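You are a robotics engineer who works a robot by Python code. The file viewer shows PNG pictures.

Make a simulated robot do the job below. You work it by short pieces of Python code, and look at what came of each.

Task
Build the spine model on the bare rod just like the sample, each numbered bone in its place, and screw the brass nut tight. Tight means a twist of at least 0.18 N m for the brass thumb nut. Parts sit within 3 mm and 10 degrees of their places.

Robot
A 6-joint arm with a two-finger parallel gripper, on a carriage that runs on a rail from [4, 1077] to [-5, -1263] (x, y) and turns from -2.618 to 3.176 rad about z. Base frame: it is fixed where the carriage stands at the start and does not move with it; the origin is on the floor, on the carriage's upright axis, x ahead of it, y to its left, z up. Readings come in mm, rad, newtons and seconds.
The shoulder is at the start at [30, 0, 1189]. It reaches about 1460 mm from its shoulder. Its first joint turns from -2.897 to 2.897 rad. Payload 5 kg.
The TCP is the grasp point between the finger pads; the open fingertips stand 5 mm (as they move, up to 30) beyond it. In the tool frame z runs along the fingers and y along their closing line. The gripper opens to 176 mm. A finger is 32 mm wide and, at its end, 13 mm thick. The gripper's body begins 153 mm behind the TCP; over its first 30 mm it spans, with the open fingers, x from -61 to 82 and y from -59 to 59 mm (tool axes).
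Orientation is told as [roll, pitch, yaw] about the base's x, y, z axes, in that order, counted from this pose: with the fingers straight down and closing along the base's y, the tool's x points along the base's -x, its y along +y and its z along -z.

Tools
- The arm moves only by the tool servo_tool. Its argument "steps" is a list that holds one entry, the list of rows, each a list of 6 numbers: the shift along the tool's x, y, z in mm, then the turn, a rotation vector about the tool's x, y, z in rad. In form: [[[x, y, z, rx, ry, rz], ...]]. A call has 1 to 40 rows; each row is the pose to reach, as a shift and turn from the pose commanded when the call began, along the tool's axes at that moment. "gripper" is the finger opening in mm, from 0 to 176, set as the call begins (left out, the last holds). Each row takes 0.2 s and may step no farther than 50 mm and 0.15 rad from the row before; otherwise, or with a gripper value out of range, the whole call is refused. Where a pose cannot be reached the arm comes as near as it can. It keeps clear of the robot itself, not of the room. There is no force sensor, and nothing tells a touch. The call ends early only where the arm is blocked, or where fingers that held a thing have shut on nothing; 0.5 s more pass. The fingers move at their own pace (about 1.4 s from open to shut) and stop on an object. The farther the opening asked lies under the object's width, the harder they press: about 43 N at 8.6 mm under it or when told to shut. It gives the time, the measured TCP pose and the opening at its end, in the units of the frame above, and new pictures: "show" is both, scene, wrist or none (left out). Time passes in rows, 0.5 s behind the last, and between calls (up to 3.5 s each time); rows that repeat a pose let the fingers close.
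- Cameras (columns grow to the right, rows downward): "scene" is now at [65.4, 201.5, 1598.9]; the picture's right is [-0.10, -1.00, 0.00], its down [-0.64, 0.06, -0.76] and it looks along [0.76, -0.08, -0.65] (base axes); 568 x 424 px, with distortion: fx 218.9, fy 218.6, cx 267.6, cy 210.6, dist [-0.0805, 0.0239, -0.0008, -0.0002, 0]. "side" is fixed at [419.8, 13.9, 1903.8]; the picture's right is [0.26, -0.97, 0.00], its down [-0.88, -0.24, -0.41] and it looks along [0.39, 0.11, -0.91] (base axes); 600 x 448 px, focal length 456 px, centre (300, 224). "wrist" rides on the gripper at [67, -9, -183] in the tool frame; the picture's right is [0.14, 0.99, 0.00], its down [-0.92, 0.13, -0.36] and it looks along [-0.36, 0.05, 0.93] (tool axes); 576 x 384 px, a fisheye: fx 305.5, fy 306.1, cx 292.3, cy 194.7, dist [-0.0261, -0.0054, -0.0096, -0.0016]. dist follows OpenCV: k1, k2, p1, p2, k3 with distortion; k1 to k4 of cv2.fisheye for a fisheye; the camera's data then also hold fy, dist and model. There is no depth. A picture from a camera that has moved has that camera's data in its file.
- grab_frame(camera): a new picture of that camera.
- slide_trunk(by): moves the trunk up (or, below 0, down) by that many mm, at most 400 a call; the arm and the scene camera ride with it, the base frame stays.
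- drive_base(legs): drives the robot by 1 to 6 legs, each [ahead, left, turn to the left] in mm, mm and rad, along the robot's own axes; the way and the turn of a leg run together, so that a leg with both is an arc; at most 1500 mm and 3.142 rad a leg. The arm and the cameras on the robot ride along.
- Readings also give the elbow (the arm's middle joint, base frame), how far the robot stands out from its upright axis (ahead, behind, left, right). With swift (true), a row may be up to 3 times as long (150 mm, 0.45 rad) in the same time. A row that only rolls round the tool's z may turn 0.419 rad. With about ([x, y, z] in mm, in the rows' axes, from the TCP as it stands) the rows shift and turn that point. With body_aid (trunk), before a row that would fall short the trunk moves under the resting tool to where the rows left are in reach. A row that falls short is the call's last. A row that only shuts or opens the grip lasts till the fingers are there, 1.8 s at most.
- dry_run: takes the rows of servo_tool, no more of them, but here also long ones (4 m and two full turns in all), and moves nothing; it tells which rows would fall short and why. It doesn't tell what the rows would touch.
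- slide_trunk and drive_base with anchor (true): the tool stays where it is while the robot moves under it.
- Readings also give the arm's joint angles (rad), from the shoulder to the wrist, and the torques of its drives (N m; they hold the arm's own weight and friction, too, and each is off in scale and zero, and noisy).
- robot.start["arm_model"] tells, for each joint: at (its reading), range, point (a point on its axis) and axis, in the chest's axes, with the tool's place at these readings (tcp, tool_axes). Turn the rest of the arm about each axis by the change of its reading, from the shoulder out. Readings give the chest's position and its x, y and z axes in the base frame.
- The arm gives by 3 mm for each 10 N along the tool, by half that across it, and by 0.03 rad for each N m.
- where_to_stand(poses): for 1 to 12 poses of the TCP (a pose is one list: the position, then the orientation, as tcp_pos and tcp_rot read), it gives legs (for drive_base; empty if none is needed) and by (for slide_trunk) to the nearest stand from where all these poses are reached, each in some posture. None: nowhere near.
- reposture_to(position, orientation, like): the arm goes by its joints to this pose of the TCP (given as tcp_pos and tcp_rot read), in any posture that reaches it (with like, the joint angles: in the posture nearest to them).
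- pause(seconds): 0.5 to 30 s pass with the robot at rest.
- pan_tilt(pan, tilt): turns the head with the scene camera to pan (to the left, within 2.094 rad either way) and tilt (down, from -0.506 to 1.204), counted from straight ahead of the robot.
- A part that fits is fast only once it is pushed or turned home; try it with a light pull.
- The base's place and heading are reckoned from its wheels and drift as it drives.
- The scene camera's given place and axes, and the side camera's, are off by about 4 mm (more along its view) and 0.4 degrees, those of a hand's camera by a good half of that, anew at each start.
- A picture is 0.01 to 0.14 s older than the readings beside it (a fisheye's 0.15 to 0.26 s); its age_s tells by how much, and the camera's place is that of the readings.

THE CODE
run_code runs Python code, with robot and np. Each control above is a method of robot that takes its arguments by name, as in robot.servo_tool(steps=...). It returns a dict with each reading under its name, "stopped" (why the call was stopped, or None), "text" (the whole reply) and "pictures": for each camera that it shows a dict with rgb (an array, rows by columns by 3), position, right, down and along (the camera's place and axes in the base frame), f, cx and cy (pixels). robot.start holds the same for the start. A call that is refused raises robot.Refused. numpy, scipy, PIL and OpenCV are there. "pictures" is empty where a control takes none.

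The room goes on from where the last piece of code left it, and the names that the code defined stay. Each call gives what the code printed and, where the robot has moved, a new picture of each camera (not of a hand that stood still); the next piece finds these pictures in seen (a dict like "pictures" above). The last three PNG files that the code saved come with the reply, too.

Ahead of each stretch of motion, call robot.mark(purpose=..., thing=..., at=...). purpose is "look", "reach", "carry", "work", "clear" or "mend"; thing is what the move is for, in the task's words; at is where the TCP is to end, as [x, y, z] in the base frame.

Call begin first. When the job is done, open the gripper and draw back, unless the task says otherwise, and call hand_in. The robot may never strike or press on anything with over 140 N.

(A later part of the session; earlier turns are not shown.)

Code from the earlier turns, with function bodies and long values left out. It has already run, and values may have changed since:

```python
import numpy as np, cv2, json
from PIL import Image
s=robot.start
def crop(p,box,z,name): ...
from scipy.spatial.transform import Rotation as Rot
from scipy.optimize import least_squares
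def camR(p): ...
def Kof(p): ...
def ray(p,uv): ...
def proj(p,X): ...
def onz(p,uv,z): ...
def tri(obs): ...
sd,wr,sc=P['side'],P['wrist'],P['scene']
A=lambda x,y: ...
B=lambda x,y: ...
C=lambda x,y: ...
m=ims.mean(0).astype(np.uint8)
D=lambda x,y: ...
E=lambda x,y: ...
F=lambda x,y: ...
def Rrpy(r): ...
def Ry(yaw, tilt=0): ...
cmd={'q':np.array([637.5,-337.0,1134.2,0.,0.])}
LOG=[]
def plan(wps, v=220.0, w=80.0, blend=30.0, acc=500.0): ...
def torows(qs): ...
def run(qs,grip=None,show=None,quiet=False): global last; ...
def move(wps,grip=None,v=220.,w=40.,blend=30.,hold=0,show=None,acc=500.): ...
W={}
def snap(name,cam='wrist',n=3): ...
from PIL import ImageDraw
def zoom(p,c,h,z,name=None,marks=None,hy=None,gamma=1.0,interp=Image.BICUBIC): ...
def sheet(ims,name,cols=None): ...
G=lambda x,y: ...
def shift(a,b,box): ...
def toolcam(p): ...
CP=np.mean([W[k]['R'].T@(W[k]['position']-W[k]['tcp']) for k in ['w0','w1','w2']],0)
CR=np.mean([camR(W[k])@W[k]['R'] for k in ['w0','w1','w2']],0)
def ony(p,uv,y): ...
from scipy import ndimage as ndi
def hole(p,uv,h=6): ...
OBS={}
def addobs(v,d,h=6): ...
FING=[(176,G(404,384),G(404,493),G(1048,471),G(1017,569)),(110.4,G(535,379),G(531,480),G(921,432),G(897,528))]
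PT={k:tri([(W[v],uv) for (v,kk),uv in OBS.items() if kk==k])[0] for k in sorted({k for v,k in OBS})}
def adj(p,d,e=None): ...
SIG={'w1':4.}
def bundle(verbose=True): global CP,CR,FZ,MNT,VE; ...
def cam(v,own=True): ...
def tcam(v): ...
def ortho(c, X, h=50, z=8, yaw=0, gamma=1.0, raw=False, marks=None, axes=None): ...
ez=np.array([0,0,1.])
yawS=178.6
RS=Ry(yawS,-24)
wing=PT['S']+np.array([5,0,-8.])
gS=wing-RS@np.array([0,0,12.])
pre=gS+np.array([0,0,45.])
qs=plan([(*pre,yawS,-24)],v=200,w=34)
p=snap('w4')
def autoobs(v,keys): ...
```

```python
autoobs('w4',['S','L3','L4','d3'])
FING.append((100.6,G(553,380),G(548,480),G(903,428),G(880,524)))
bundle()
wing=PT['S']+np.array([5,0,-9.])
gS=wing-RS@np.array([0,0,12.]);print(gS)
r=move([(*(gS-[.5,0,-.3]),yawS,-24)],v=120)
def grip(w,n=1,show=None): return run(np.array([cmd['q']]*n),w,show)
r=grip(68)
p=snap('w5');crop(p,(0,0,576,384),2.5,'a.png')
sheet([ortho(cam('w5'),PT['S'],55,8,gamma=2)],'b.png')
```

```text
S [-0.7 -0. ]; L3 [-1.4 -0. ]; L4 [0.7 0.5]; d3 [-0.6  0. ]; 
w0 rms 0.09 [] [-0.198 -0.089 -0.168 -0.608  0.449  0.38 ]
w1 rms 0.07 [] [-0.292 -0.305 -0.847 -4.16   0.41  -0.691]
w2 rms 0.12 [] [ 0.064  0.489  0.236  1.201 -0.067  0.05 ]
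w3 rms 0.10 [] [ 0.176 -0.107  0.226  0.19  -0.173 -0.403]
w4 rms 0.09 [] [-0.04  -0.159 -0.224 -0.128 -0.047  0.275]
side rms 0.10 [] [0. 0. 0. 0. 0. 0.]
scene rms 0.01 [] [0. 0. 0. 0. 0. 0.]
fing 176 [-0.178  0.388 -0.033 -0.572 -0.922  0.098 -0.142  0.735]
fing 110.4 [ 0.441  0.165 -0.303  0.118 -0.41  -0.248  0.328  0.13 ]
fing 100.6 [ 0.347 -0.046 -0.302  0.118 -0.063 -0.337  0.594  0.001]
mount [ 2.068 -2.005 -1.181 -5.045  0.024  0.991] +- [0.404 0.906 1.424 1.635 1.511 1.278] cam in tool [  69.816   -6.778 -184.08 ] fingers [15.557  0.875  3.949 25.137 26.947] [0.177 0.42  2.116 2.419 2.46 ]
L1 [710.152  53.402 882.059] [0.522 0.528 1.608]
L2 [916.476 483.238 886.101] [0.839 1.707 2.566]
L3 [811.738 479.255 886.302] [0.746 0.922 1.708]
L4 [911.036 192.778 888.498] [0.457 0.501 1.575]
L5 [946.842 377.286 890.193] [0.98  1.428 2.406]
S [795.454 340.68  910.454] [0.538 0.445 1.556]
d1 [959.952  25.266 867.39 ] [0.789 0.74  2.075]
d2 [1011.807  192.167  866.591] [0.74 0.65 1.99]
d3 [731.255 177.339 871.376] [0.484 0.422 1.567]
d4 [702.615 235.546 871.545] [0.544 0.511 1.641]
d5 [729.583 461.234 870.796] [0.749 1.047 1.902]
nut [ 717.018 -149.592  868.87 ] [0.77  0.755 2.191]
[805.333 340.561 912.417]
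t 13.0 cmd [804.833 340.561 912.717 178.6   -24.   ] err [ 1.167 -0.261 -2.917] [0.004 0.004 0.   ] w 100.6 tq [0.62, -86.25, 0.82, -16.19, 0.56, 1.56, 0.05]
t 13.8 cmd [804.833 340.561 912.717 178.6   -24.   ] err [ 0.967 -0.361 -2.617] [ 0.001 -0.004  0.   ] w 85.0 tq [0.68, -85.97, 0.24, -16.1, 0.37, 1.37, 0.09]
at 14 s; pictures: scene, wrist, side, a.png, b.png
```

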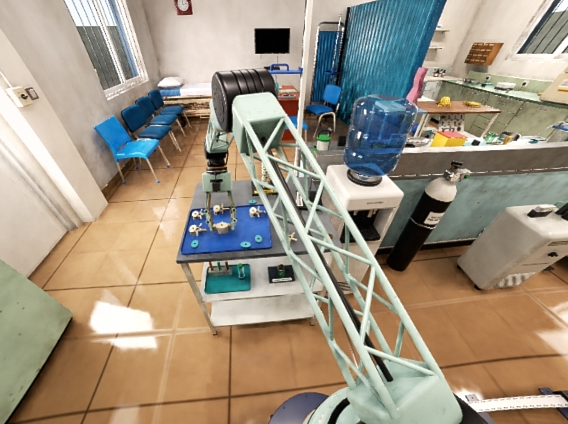

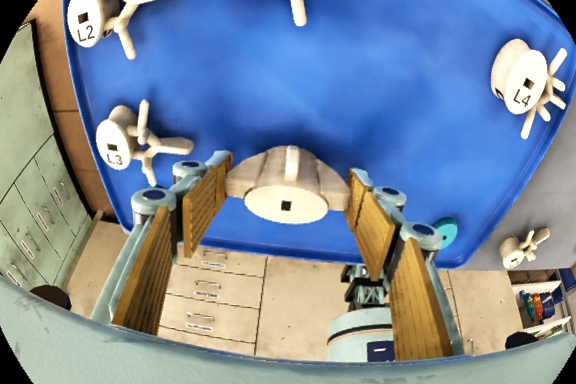

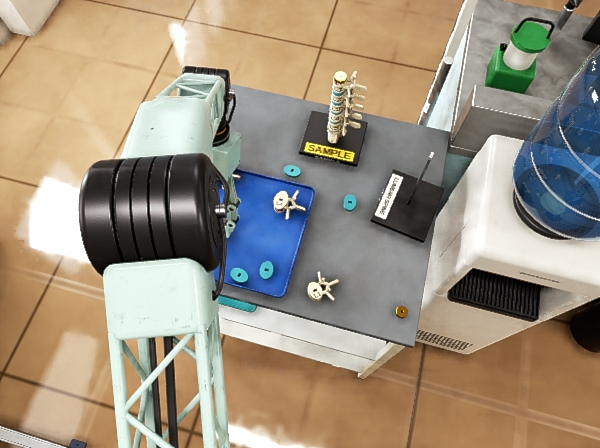

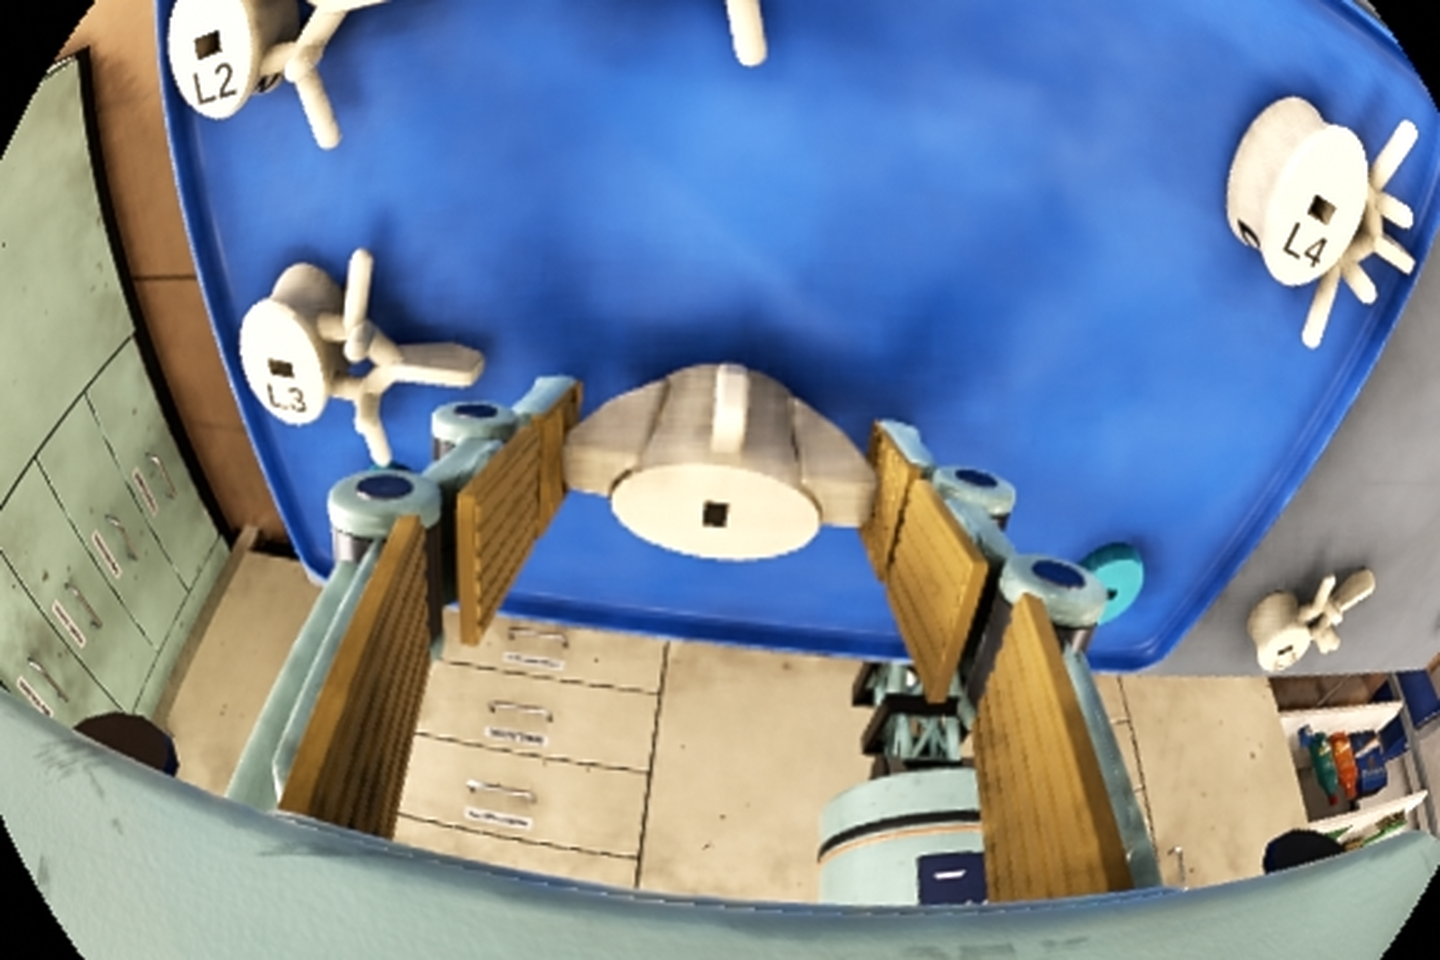

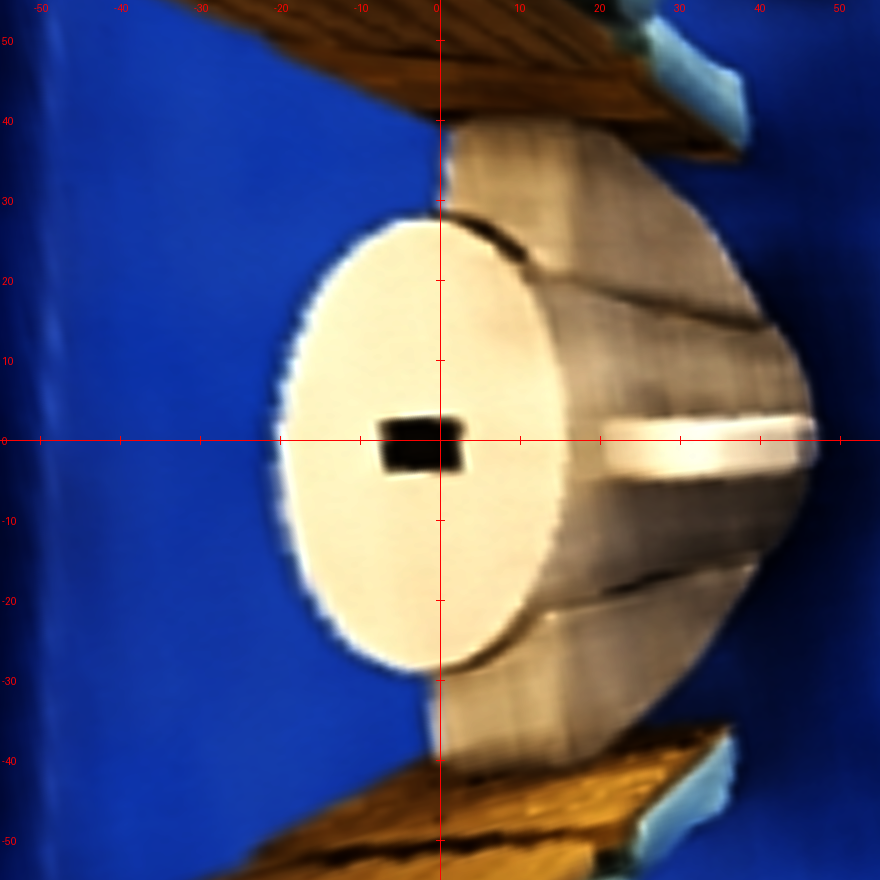

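```python
autoobs('w5',['L2','L3','L4'])
SIG['w5']=2
bundle()
am=s['arm_model']
def fk(q,r):
    T=np.eye(4)
    for i in range(7):
        a=np.array(am['axis'][i],float)
        if np.linalg.norm(a)<.5: continue
        Rj=Rot.from_rotvec(a/np.linalg.norm(a)*(q[i]-am['at'][i])).as_matrix();pt=np.array(am['point'][i])
        Tj=np.eye(4);Tj[:3,:3]=Rj;Tj[:3,3]=pt-Rj@pt;T=T@Tj
    return T[:3,:3]@am['tcp']+T[:3,3]+r['chest position'],T[:3,:3]@np.array(am['tool_axes']).T
for c,r in LOG:
    pf,Rf=fk(r['joint angles'],r)
    print(np.array(r['tcp_pos'])-c[:3],pf-c[:3],1e3*Rot.from_matrix(Rrpy(r['tcp_rot'])@Ry(*c[3:]).T).as_rotvec(),1e3*Rot.from_matrix(Rf@Ry(*c[3:]).T).as_rotvec(),r['chest position'],r['joint angles'])
def toolpose(v,own=True):
    c=cam(v,own);t=tcam(v);R=camR(c).T@camR(t);return c['position']-R@t['position'],R
for v in ['w0','w1','w2','w3','w4','w5']:
    o=[]
    for own in (False,True):
        pp,R=toolpose(v,own);o+=[pp-W[v]['cmd'][:3],1e3*Rot.from_matrix(R@Ry(*W[v]['cmd'][3:]).T).as_rotvec()]
    print(v,*o)
print(onz(cam('s3'),(431.8,152.7),1107),onz(cam('s3'),(407.7,203.3),877),onz(cam('w2'),(276.6,240),1107),onz(cam('w2'),(283,167.5),877))
print(shift(W['s2'],W['s3'],(370,160,402,205)),shift(W['s4'],W['s3'],(370,160,402,205)))
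```

```text
L2 [-2.3  0.5]; L3 [-1.7  2.1]; L4 [0.3 0.5]; 
w0 rms 0.09 [] [-0.212 -0.078 -0.182 -0.623  0.491  0.399]
w1 rms 0.07 [] [-0.247 -0.251 -0.866 -4.115  0.493 -0.712]
w2 rms 0.12 [] [ 0.063  0.513  0.249  1.318 -0.046  0.024]
w3 rms 0.11 [] [ 0.222 -0.042  0.358  0.341 -0.211 -0.492]
w4 rms 0.10 [] [-0.087 -0.129 -0.083  0.059  0.059  0.578]
w5 rms 0.08 [] [ 0.069 -0.494 -1.3   -1.136 -0.583 -0.499]
side rms 0.10 [] [0. 0. 0. 0. 0. 0.]
scene rms 0.01 [] [0. 0. 0. 0. 0. 0.]
fing 176 [-0.217  0.361 -0.072 -0.608 -0.907  0.072 -0.13   0.676]
fing 110.4 [ 0.437  0.168 -0.31   0.127 -0.418 -0.246  0.31   0.123]
fing 100.6 [ 0.353 -0.038 -0.299  0.133 -0.079 -0.333  0.568 -0.   ]
mount [ 1.881 -2.231 -1.123 -4.587 -0.399  0.682] +- [0.398 0.885 1.381 1.552 1.495 1.274] cam in tool [  69.757   -6.916 -184.047] fingers [15.527  0.758  3.665 24.708 26.501] [0.176 0.41  2.078 2.379 2.42 ]
L1 [710.204  53.519 882.077] [0.52  0.526 1.581]
L2 [916.925 483.946 885.449] [0.711 1.34  2.005]
L3 [811.918 478.955 887.036] [0.745 0.845 1.65 ]
L4 [911.112 192.901 888.506] [0.452 0.481 1.537]
L5 [946.916 377.325 890.466] [0.98  1.407 2.377]
S [795.556 340.775 910.63 ] [0.539 0.424 1.524]
d1 [959.975  25.337 867.529] [0.787 0.736 2.038]
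d2 [1011.808  192.233  866.774] [0.734 0.639 1.962]
d3 [731.328 177.444 871.518] [0.484 0.414 1.531]
d4 [702.7   235.674 871.648] [0.543 0.501 1.61 ]
d5 [729.717 461.355 870.998] [0.749 1.019 1.86 ]
nut [ 717.061 -149.471  868.706] [0.769 0.753 2.168]
[-2.  -0.9 -1.3] [-1.513 -0.692 -0.651] [-3.     3.     0.004] [-3.765  2.261  0.891] [-0.5, -0.2, 1188.3] [0.194, 0.525, 0.0, 1.663, -0.005, 0.955, -0.192]
[-0.3 -1.2  0.4] [ 0.217  1.212 -0.138] [2.316 1.624 1.531] [2.148 3.273 2.679] [-0.5, -0.1, 1188.3] [0.113, 0.705, 0.0, 1.309, 0.002, 1.131, 0.058]
[1.3 2.2 0.2] [0.631 1.823 0.823] [-6.082 -0.065  2.668] [-5.67  -0.294  3.091] [-0.5, 0.1, 1188.3] [-0.318, 0.764, 0.0, 1.491, -0.007, 0.888, -1.426]
[ 1.082 -0.088 -1.032] [ 0.155 -0.375 -0.398] [2.764 1.059 2.62 ] [2.395 2.586 2.82 ] [-0.7, -0.1, 1188.3] [-0.353, 0.991, 0.0, 1.22, 0.157, 1.328, -2.836]
[ 1.167 -0.261 -2.917] [-0.782 -0.764 -2.564] [3.747 4.034 0.207] [2.503 7.16  2.326] [-0.6, -0.1, 1188.3] [-0.353, 1.037, 0.0, 1.229, 0.161, 1.278, -2.845]
[ 0.967 -0.361 -2.617] [-0.664 -0.724 -2.026] [ 0.821 -3.9    0.437] [ 2.297 -3.059  1.087] [-0.6, -0.1, 1188.3] [-0.354, 1.031, 0.0, 1.239, 0.159, 1.264, -2.843]
w0 [ 0.004 -1.115 -0.55 ] [ 0.024 -0.89  -0.814] [-0.301 -1.28  -0.77 ] [-0.599 -0.399 -0.414]
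w1 [-1.954 -1.112 -0.788] [-3.441  3.749 -0.214] [-2.287 -2.171 -1.711] [-7.555  4.243 -0.933]
w2 [-0.791 -1.929  0.482] [-0.308  3.121  0.9  ] [-0.718 -1.171  0.727] [1.011 3.074 0.926]
w3 [ 0.226  1.559 -0.146] [-7.413  1.836  1.397] [0.519 1.589 0.23 ] [-7.071  1.627  0.904]
w4 [ 1.431 -0.7   -1.1  ] [1.44  2.877 3.701] [ 1.338 -0.901 -1.176] [1.498 2.936 4.279]
w5 [ 0.152 -0.9   -1.696] [ 1.008 -3.837  1.999] [ 0.3   -1.484 -3.073] [-0.129 -4.42   1.503]
[ 989.325 -115.874 1107.   ] [ 988.798 -116.541  877.   ] [ 984.963 -116.507 1107.   ] [ 983.067 -117.087  877.   ]
(array([-0.031,  0.034], dtype=float32), 0.9833343561253628) (array([ 0.006, -0.001], dtype=float32), 0.9997657746386795)
at 14 s; pictures: none, as the robot has not moved
```

```python
pp,R=toolpose('w5');uv=hole(W['w5'],G(715,514),12);Xh=onz(cam('w5'),uv,PT['S'][2]);hT=R.T@(Xh-pp);upT=R.T@ez;print(uv,Xh,hT,upT)
ROD=np.array([989.,-116.,1107.]);YR=-10.
tgt=ROD+[0,0,30+48]-Ry(YR,-24)@hT;print(tgt)
robot.mark(purpose='carry',thing='sacrum',at=[float(tgt[0]),float(tgt[1]),925.])
r=move([(808,335,1010,176,-24),(930,20,1190,35,-24),(*tgt,YR,-24)],v=230,w=45,blend=[60,120],hold=2)
p=snap('w6');crop(p,(0,0,576,384),2.5,'a.png');snap('s6','side');snap('c6','scene')
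c=cam('w6');zoom(p,(295,150),50,8,'b.png',marks=[proj(c,[ROD,ROD-[0,0,230]])],hy=80)
print(hole(p,uv,12))
sheet([zoom(W['c6'],(312,165),35,10),zoom(W['s6'],(430,145),35,10)],'c.png')
```

```text
[285.608 205.342] [795.244 339.641 910.63 ] [-9.459 -0.338  3.083] [-0.403  0.    -0.915]
[ 979.314 -113.949 1183.97 ]
t 20.0 cmd [ 979.314 -113.949 1183.97   -10.     -24.   ] err [-0.514 -0.151  2.73 ] [-0.004 -0.001 -0.001] w 85.0 tq [2.1, -69.07, 0.65, -20.36, 0.33, -1.66, -0.01]
b.png origin 245 70 z 8
[285.699 204.966]
at 20 s; pictures: scene, wrist, side, a.png, b.png, c.png
```

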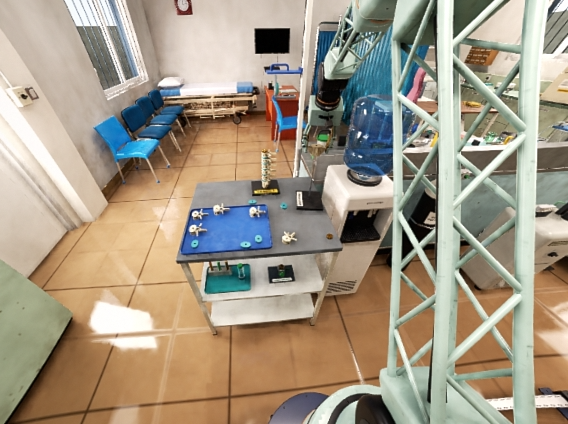

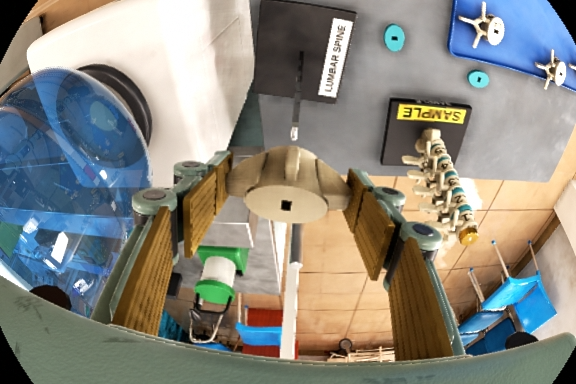

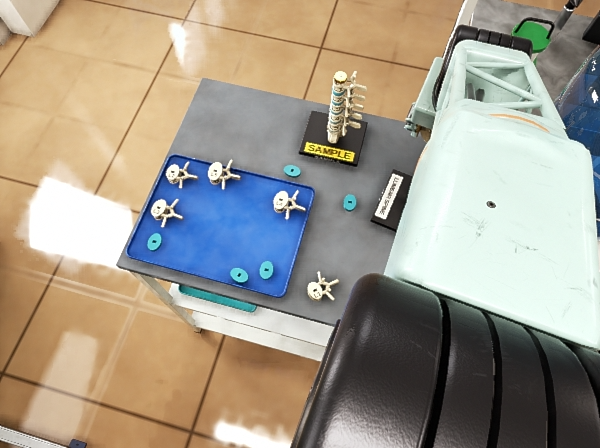

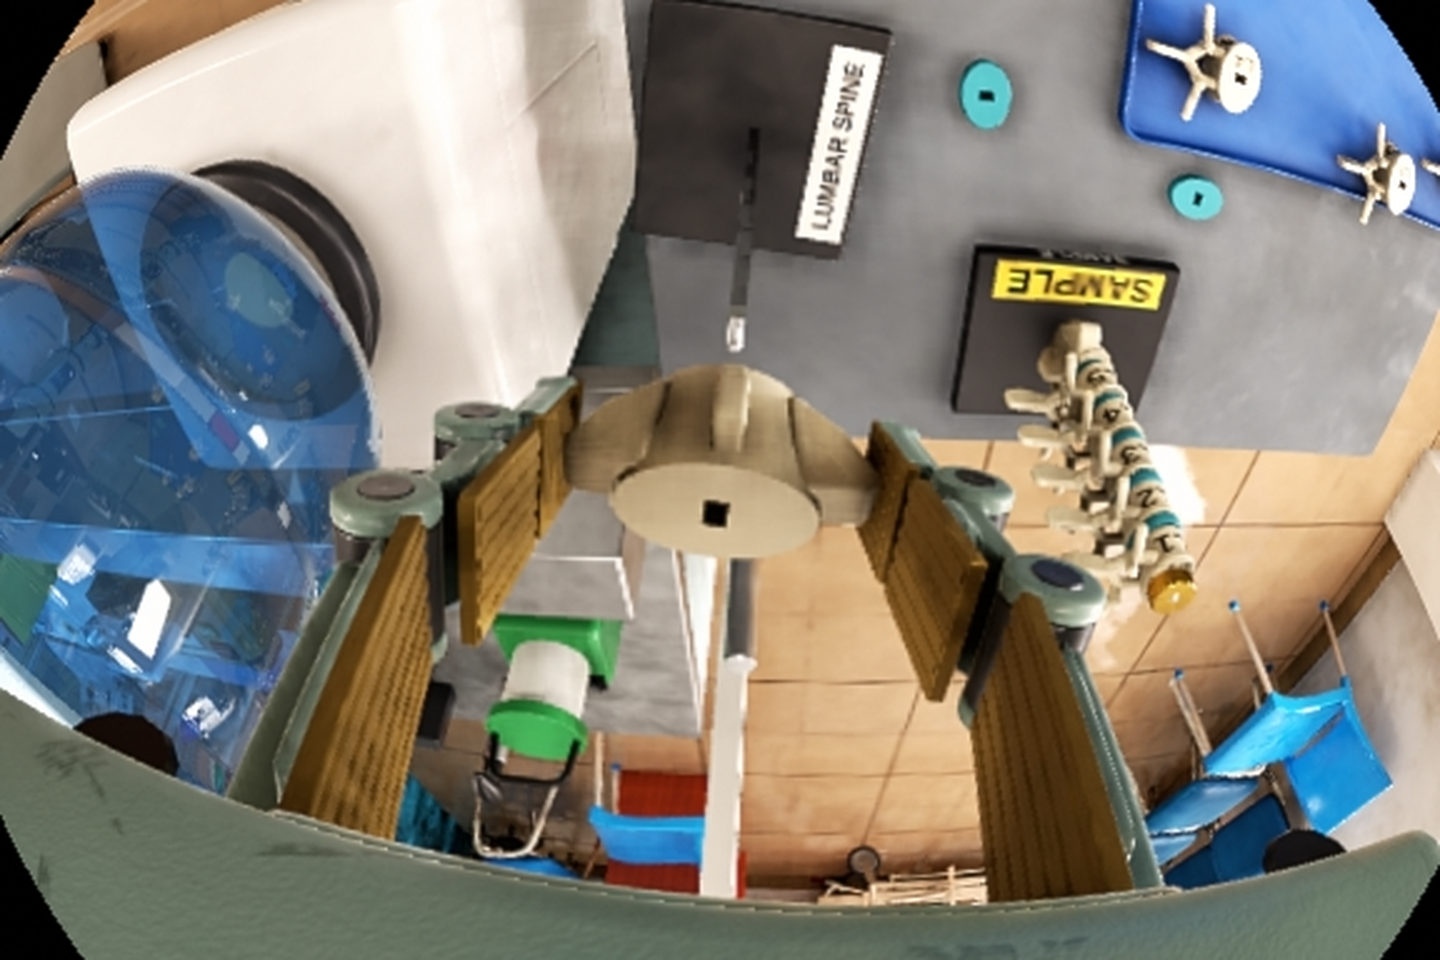

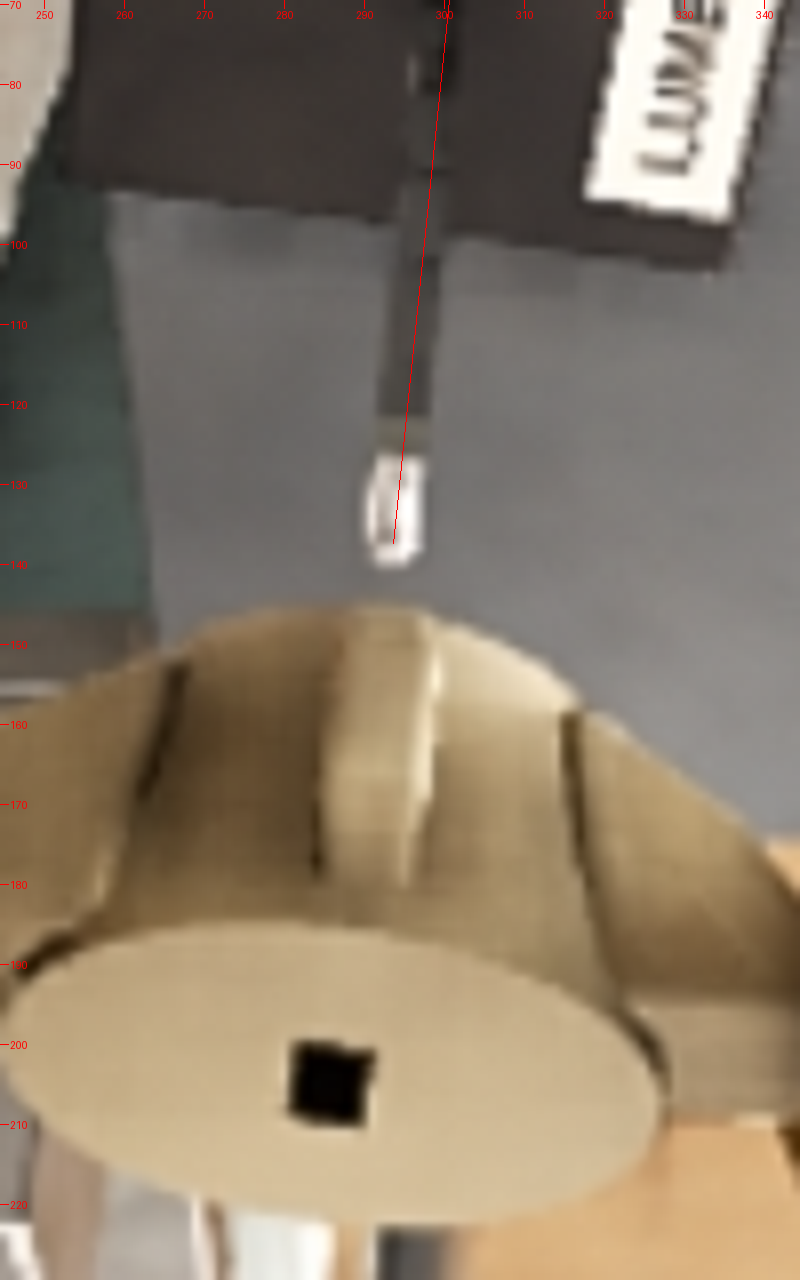

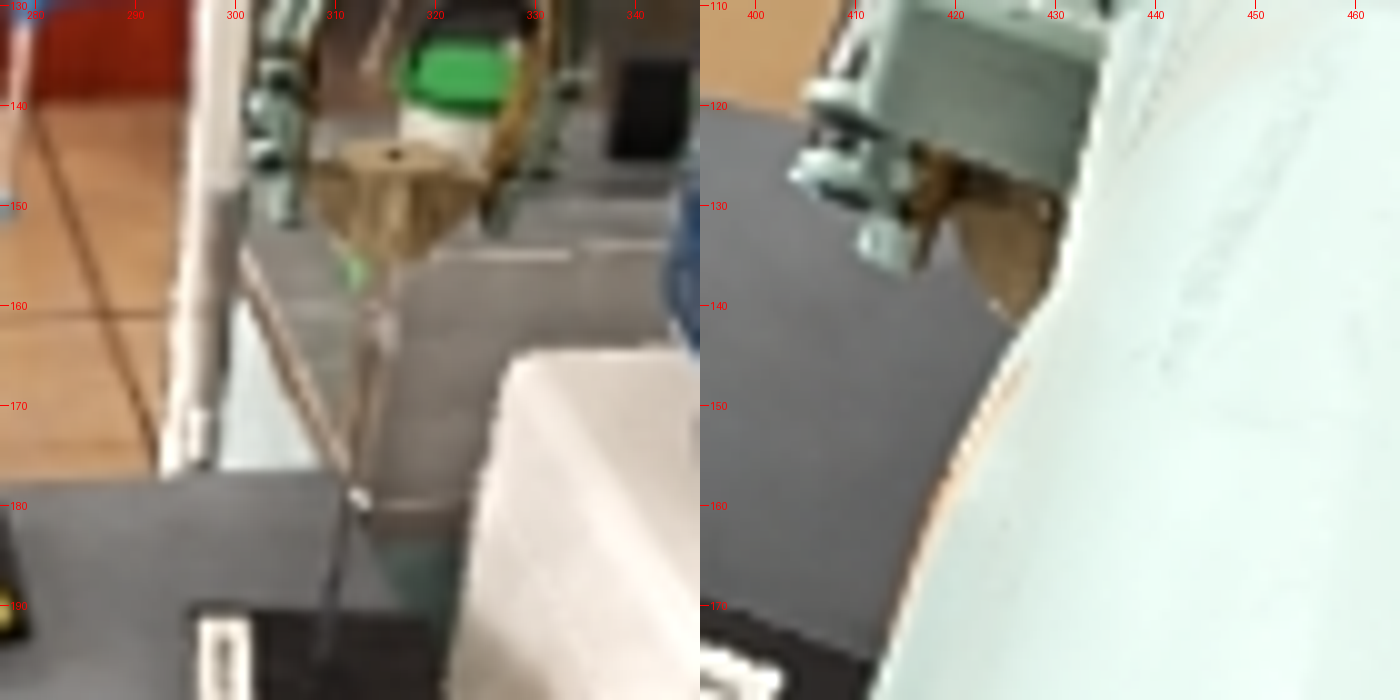

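```python
autoobs('w6',['d1','d2','L4','L5'])
OBS['w6','tip']=np.array([293.6,137.6]);OBS['side','tip']=np.array([431.8,152.7]);PT['tip']=ROD.copy()
bundle()
EX=np.array([np.cos(np.radians(YR)),np.sin(np.radians(YR)),0]);EY=np.cross(ez,EX);SR=np.array([EX,EY,ez])
c=cam('w6');pp,R=toolpose('w6')
tip=onz(c,(293.6,137.6),1107);print('tip',tip)
top=pp+R@hT;bot=pp+R@(hT-48*upT);print('top',SR@(top-tip),'bot',SR@(bot-tip))
print('sample nut',tri([(c,G(1175,596)),(cam('side'),E(557,177))]))
SN=tri([(c,G(1175,596)),(cam('side'),E(557,177))])[0]
d=SN-c['position'];d[2]=0;d/=np.linalg.norm(d)
ortho(c,[SN[0]-d[0]*19,SN[1]-d[1]*19,1000],130,4.5,axes=(np.cross(d,ez),ez)).save('a.png')
sheet([ortho(c,[*tip[:2],877],95,4,yaw=YR,gamma=.7),ortho(cam('s3'),[*tip[:2],877],95,4,yaw=YR,gamma=.7)],'b.png')
t1=onz(cam('w1'),(318.7,304.8),1107)
sheet([ortho(c,tip-[0,0,12],20,16,axes=(-EY,ez)),ortho(cam('w1'),t1-[0,0,12],20,16,axes=(np.array([.26,-.966,0]),ez))],'c.png')
```

```text
d1 [-0.5  0.2]; d2 [-1.3  0.5]; L4 [-1.  1.]; L5 [-1.3  0.9]; 
w0 rms 0.09 [] [-0.183 -0.101 -0.238 -0.835  0.472  0.301]
w1 rms 0.07 [] [-0.209 -0.283 -0.957 -4.623  0.25  -1.134]
w2 rms 0.17 [] [ 0.177  0.323  0.127  0.618 -0.172 -0.478]
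w3 rms 0.13 [] [ 0.532 -0.066  0.353  0.375 -0.495 -0.631]
w4 rms 0.10 [] [-0.192 -0.098 -0.081  0.05   0.182  0.491]
w5 rms 0.08 [] [-0.001 -0.499 -1.381 -1.107 -0.464 -0.466]
w6 rms 0.22 [] [-0.226  0.134  0.165  0.388  0.282  0.906]
side rms 0.11 [] [0. 0. 0. 0. 0. 0.]
scene rms 0.01 [] [0. 0. 0. 0. 0. 0.]
fing 176 [-0.214  0.436 -0.055 -0.529 -0.841 -0.041 -0.021  0.568]
fing 110.4 [ 0.466  0.23  -0.264  0.19  -0.39  -0.301  0.375  0.07 ]
fing 100.6 [ 0.386  0.021 -0.249  0.193 -0.056 -0.38   0.627 -0.047]
mount [ 1.819 -1.475 -2.412 -5.546 -0.826 -0.041] +- [0.395 0.793 1.134 1.457 1.475 1.092] cam in tool [  69.536   -7.01  -185.376] fingers [15.512  0.722  2.275 23.308 25.1  ] [0.173 0.402 1.858 2.179 2.221]
L1 [710.288  53.442 883.533] [0.504 0.51  1.404]
L2 [917.425 483.691 886.856] [0.67  1.304 1.913]
L3 [812.429 478.87  888.248] [0.739 0.82  1.515]
L4 [911.493 192.644 889.763] [0.407 0.405 1.353]
L5 [948.146 377.512 890.622] [0.877 1.372 2.226]
S [795.948 340.739 911.895] [0.538 0.411 1.364]
d1 [959.733  25.131 868.918] [0.68  0.621 1.914]
d2 [1012.494  191.968  866.985] [0.639 0.574 1.719]
d3 [731.563 177.377 872.818] [0.481 0.397 1.374]
d4 [702.963 235.652 873.028] [0.55  0.493 1.46 ]
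d5 [730.242 461.217 872.395] [0.748 1.006 1.748]
nut [ 716.977 -149.47   869.96 ] [0.722 0.723 1.963]
tip [ 981.14  -114.58  1119.012] [ 9.474  1.411 13.837]
tip [ 989.249 -115.632 1107.   ]
top [-0.577 -0.845 80.172] bot [-0.229 -0.994 32.174]
sample nut (array([1139.035,  110.924, 1105.674]), [array([-0.2,  0.5]), array([-0.2,  0.3])])
at 20 s; pictures: a.png, b.png, c.png
```

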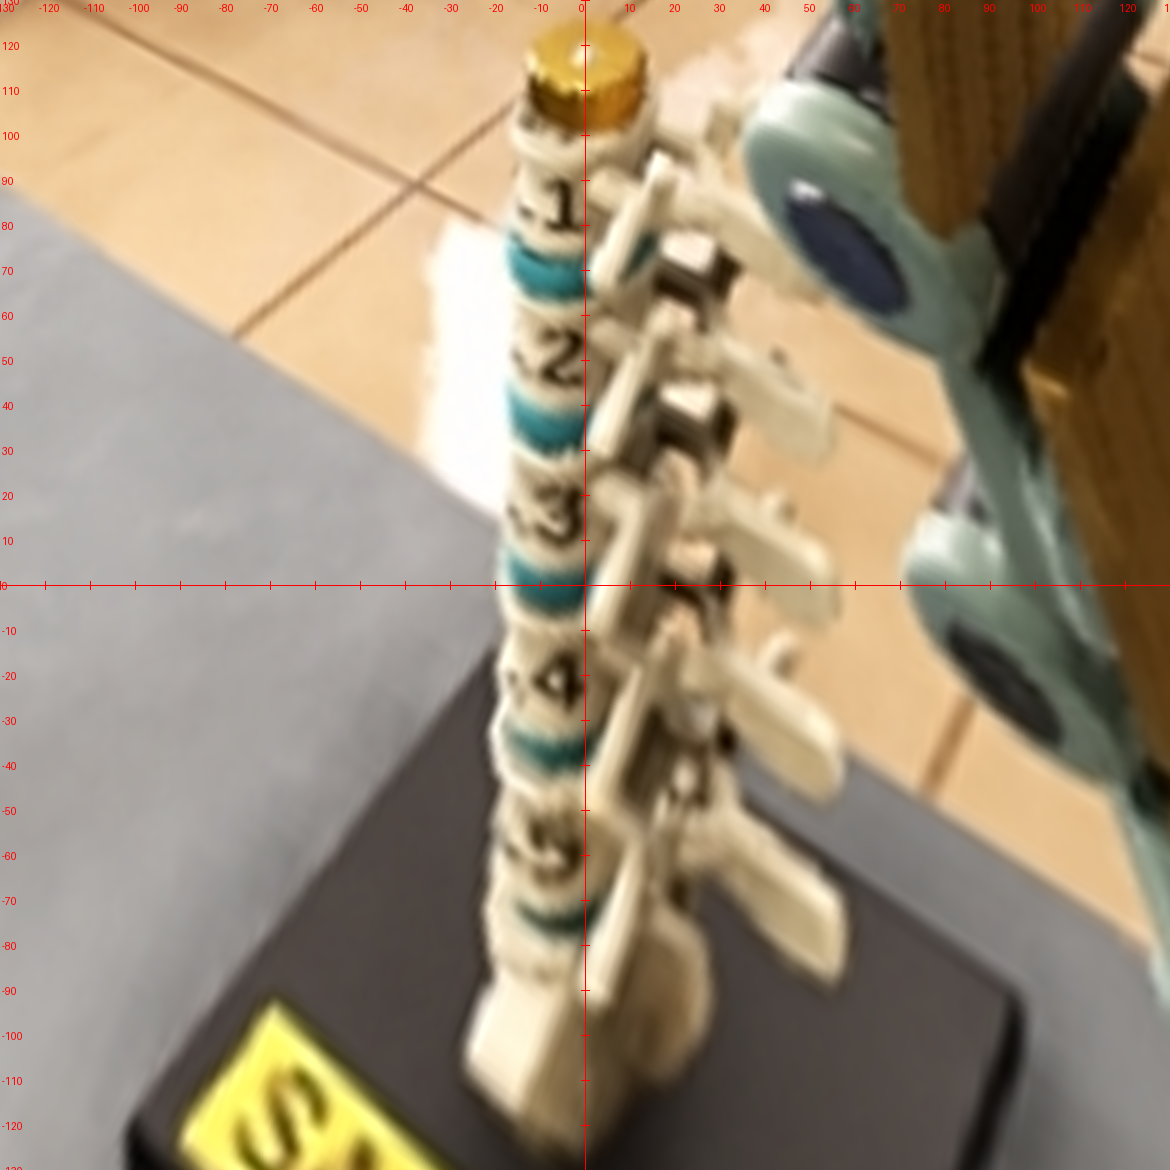

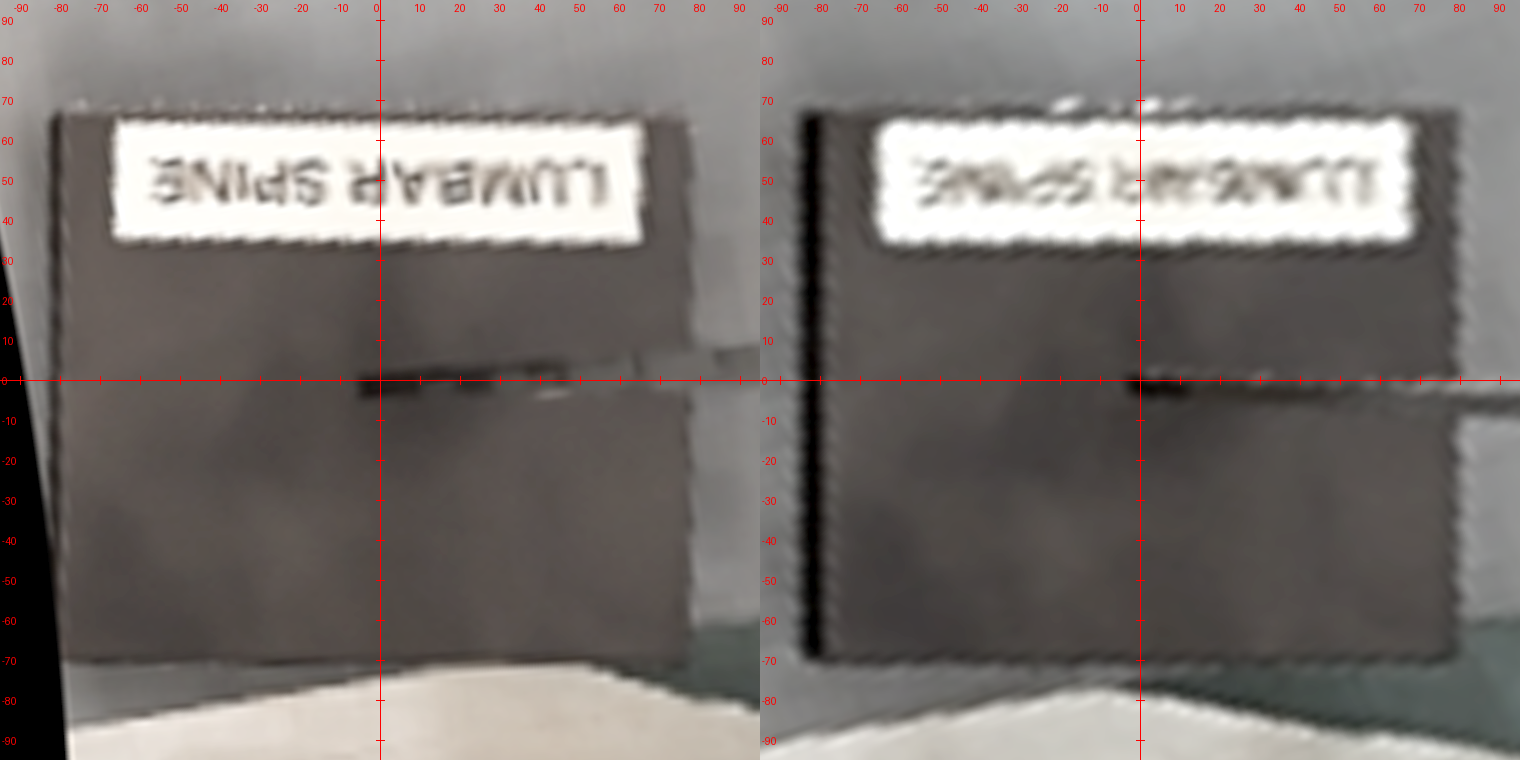

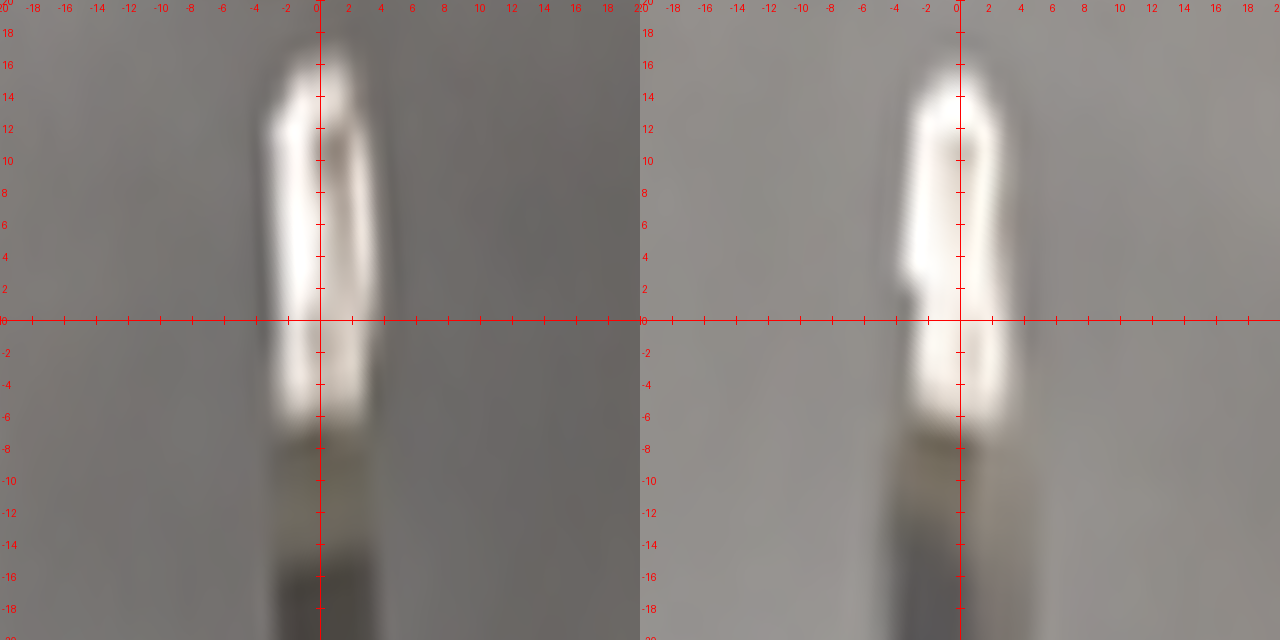

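```python
del OBS['side','tip'],OBS['w6','tip'];PT.pop('tip')
ROD=np.array([988.9,-115.7,1107.])
REF=cam('w6')
PATCH={'labA':np.r_[ROD[:2],877]+EX*48+EY*48,'labB':np.r_[ROD[:2],877]-EX*48+EY*48,'samA':onz(REF,G(1025,280),877),'samB':onz(REF,G(1135,288),877)}
def gray(a): return cv2.cvtColor(a,cv2.COLOR_RGB2GRAY).astype(np.float32)
def match(c,X,ref=None,h=24,z=2):
    a=gray(ortho(ref or REF,X,h,z,yaw=YR,raw=True));b=gray(ortho(c,X,h+6,z,yaw=YR,raw=True))
    a=cv2.GaussianBlur(a,(0,0),2);b=cv2.GaussianBlur(b,(0,0),2)
    M=np.array([[1,0,6*z],[0,1,6*z]],np.float32)
    try: cc,M=cv2.findTransformECC(a,b,M,cv2.MOTION_TRANSLATION)
    except cv2.error: return None,0
    d=M[:,2]/z-6;return EX*d[0]-EY*d[1],cc
def localize(v,holes=(),verbose=True,ccmin=.93):
    p=W[v];c=adj(p,MNT['w']);Xs=[];uvs=[];nm=[]
    for k,X in PATCH.items():
        uv=proj(c,X)[0]
        if not(15<uv[0]<560 and 15<uv[1]<345): continue
        d,cc=match(c,X)
        if cc>ccmin: Xs.append(X);uvs.append(proj(c,X+d)[0]);nm.append((k,round(cc,2)))
    for k in holes:
        uv=proj(c,PT[k])[0];e=hole(p,uv,6) if (12<uv[0]<564 and 12<uv[1]<350) else None
        if e is not None and np.linalg.norm(e-uv)<2.5: Xs.append(PT[k]);uvs.append(e);nm.append(k)
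    t=tcam(v)
    def res(e):
        c=adj(p,MNT['w'],e);R=camR(c).T@camR(t);pp=c['position']-R@t['position']
        r=[e/([.4]*3+[.001]*3),(pp-p['tcp'])/.5,Rot.from_matrix(R@p['R'].T).as_rotvec()/.001]
        if Xs: r.append((proj(c,Xs)-uvs).ravel()/.2)
        return np.concatenate(r)
    o=least_squares(res,np.zeros(6),x_scale=[1,1,1,.002,.002,.002],loss='soft_l1',f_scale=2);VE[v]=o.x
    if verbose: print('loc',nm,o.x*[1,1,1,1e3,1e3,1e3],'px',res(o.x)[12:]*.2)
    return toolpose(v)
def offs(v,H,holes=()):
    pp,R=localize(v,holes);top=SR@(pp+R@hT-ROD);bot=SR@(pp+R@(hT-H*upT)-ROD)
    print('top',top,'bot',bot,'tcp-cmd',pp-W[v]['cmd'][:3]);return top,bot
top,bot=offs('w6',48,['d1','d2','L4'])
def rel(d,dyaw=0): return cmd['q']+np.r_[SR.T@np.array(d,float),dyaw,0]
r=move([rel([-bot[0],-bot[1],-24])],v=80,hold=1)
p=snap('w7');top,bot=offs('w7',48,['d1','d2','L4'])
c=cam('w7');zoom(p,(295,150),50,7,'b.png',marks=[proj(c,[ROD,ROD-[0,0,230]])],hy=80)
```

```text
loc [('labA', 1.0), ('labB', 1.0), ('samA', 1.0), ('samB', 1.0), 'd1', 'd2', 'L4'] [-0.175  0.184  0.406  0.215  0.522  0.85 ] px [ 0.016 -0.019  0.015  0.002 -0.011 -0.026  0.021 -0.015 -0.197  0.259  0.183  0.065  0.098 -0.342]
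top [-0.233 -0.698 80.381] bot [ 0.105 -0.856 32.383] tcp-cmd [-0.446 -0.342  2.354]
t 21.1 cmd [ 979.359 -113.087 1159.97   -10.     -24.   ] err [0.741 0.887 1.63 ] [-0.005 -0.001  0.   ] w 85.0 tq [1.63, -68.86, 0.23, -19.98, -0.06, -1.55, 0.16]
loc [('labA', 0.99), ('labB', 1.0), ('samA', 0.97), ('samB', 0.99), 'd1', 'd2', 'L4'] [ 0.368 -0.449 -0.724 -2.113  0.395 -2.575] px [ 0.024 -0.325  0.317 -0.172 -0.432 -0.117 -0.518 -0.159  0.01   0.239 -0.285  0.302 -0.136  0.286]
top [ 1.114 -0.096 54.978] bot [ 1.466 -0.419  6.98 ] tcp-cmd [ 0.947 -0.814  0.946]
b.png origin 245 70 z 7
at 21 s; pictures: scene, wrist, side, b.png
```

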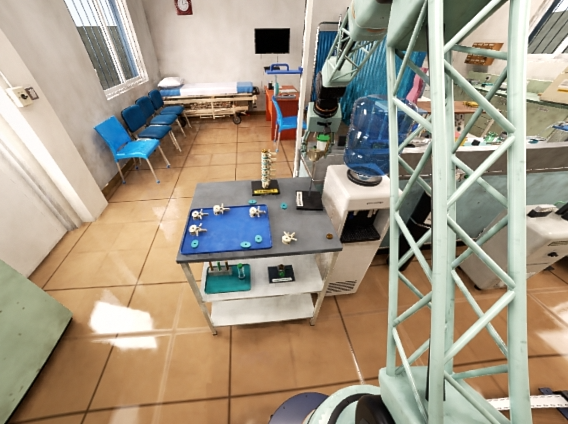

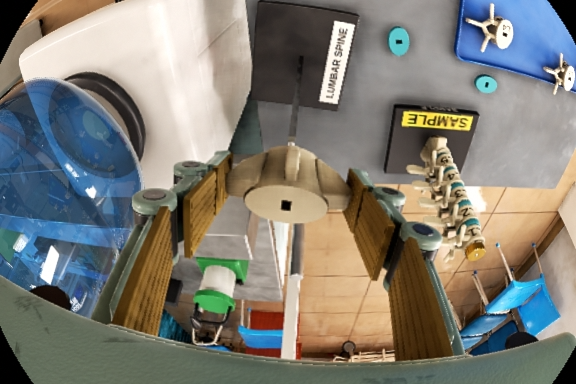

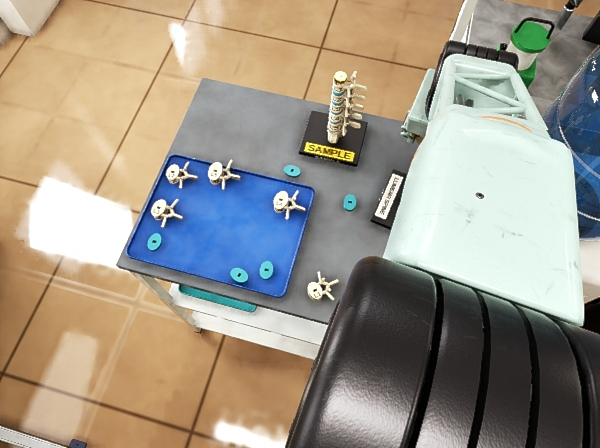

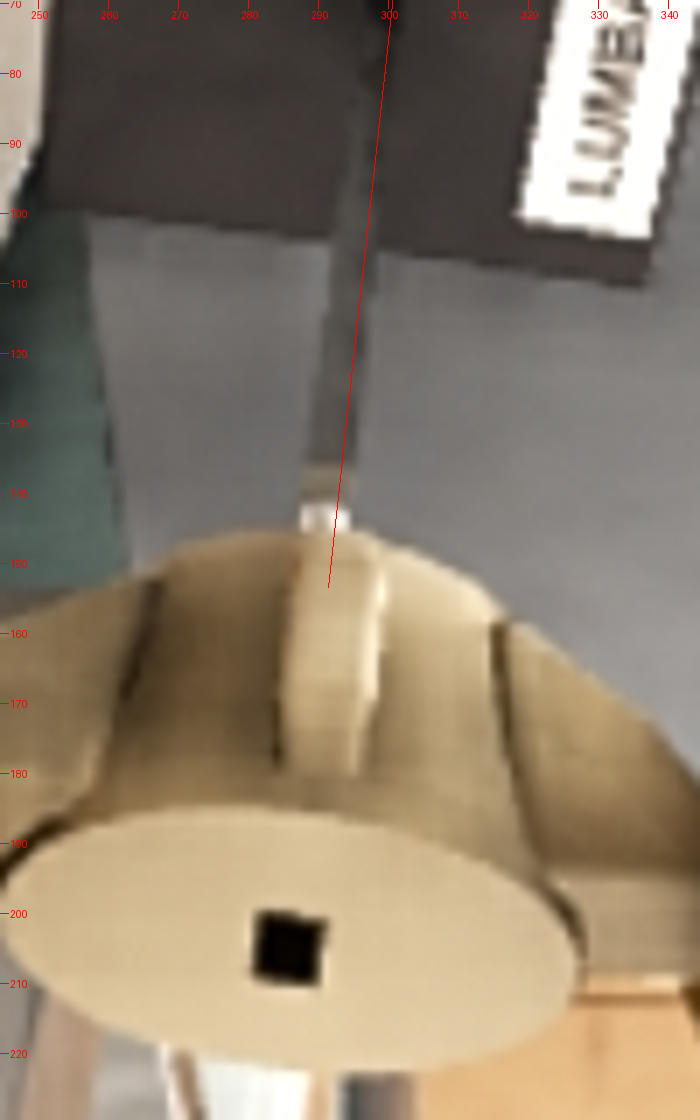

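```python
def rodstrip(c,z0=990,z1=1112,h=10,k=8):
    zs=np.arange(z1,z0,-.25);t=np.arange(-h,h,1/k)+.5/k
    T,Z=np.meshgrid(t,zs);X=np.c_[np.tile(ROD[:2],(T.size,1)),Z.ravel()]+T.reshape(-1,1)*EY
    uv=proj(c,X).astype(np.float32).reshape(*T.shape,2)
    return cv2.remap(c['rgb'],uv[...,0],uv[...,1],cv2.INTER_CUBIC),t,zs
def rodlat(c,za,zb):
    im,t,zs=rodstrip(c,za,zb);g=gray(im).mean(0);d=np.abs(np.gradient(g))
    L=(t<-.5)&(t>-6);Rr=(t>.5)&(t<6)
    a=t[L][d[L].argmax()];b=t[Rr][d[Rr].argmax()];return round((a+b)/2,2),round(b-a,2)
ims=[]
for v in ['w6','w7']:
    for own in (True,False):
        c=cam(v,own);print(v,own,rodlat(c,1035,1080),rodlat(c,1035,1057),rodlat(c,1057,1080),[ (SR@match(c,X)[0])[:2] for X in PATCH.values()])
        im=Image.fromarray(rodstrip(c,880)[0]);d=ImageDraw.Draw(im);d.line([(80,0),(80,im.height)],fill=(255,0,0));ims.append(im)
sheet(ims,'a.png')
for c,r in LOG[-2:]:
    pf,Rf=fk(r['joint angles'],r)
    print(np.array(r['tcp_pos'])-c[:3],pf-c[:3],1e3*Rot.from_matrix(Rrpy(r['tcp_rot'])@Ry(*c[3:]).T).as_rotvec(),1e3*Rot.from_matrix(Rf@Ry(*c[3:]).T).as_rotvec(),r['chest position'],r['joint angles'])
for v in ['w6','w7']:
    o=[]
    for own in (False,True):
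        pp,R=toolpose(v,own);o+=[pp-W[v]['cmd'][:3],1e3*Rot.from_matrix(R@Ry(*W[v]['cmd'][3:]).T).as_rotvec()]
    print(v,*o)
```

```text
w6 True (np.float64(-0.25), np.float64(6.38)) (np.float64(-0.25), np.float64(6.38)) (np.float64(-0.31), np.float64(6.25)) [array([ 0.037, -0.016]), array([-0.015, -0.019]), array([0.042, 0.042]), array([ 0.038, -0.021])]
w6 False (np.float64(-0.62), np.float64(6.38)) (np.float64(-0.5), np.float64(6.38)) (np.float64(-0.62), np.float64(6.38)) [array([ 0.404, -0.429]), array([ 0.421, -0.356]), array([ 0.519, -0.491]), array([ 0.591, -0.612])]
w7 True (np.float64(-1.44), np.float64(6.0)) (np.float64(-1.44), np.float64(6.0)) (np.float64(-1.56), np.float64(6.0)) [array([0.547, 0.065]), array([ 0.37 , -0.395]), array([0.039, 0.819]), array([0.009, 1.137])]
w7 False (np.float64(-0.12), np.float64(5.88)) (np.float64(-0.12), np.float64(5.88)) (np.float64(-0.12), np.float64(5.88)) [array([0.377, 1.972]), array([-0.025,  1.272]), array([-0.341,  3.209]), array([-0.531,  3.851])]
[-0.514 -0.151  2.73 ] [-1.436 -1.032  2.239] [-3.965 -1.456 -1.098] [-4.474 -2.657 -2.226] [-0.5, 0.1, 1188.3] [0.11, 0.588, 0.0, 1.548, -0.056, 0.585, 0.106]
[0.741 0.887 1.63 ] [-0.421  1.035  1.947] [-4.863 -1.302  0.494] [-5.332 -2.785 -0.586] [-0.7, -0.1, 1188.3] [0.106, 0.607, 0.0, 1.569, -0.063, 0.545, 0.115]
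w6 [-0.213 -0.673  2.024] [-3.892 -2.536 -1.772] [-0.446 -0.342  2.354] [-3.676 -2.015 -0.922]
w7 [0.682 0.288 1.686] [-4.963 -2.13  -1.964] [ 0.947 -0.814  0.946] [-7.079 -1.73  -4.536]
at 21 s; pictures: a.png
```

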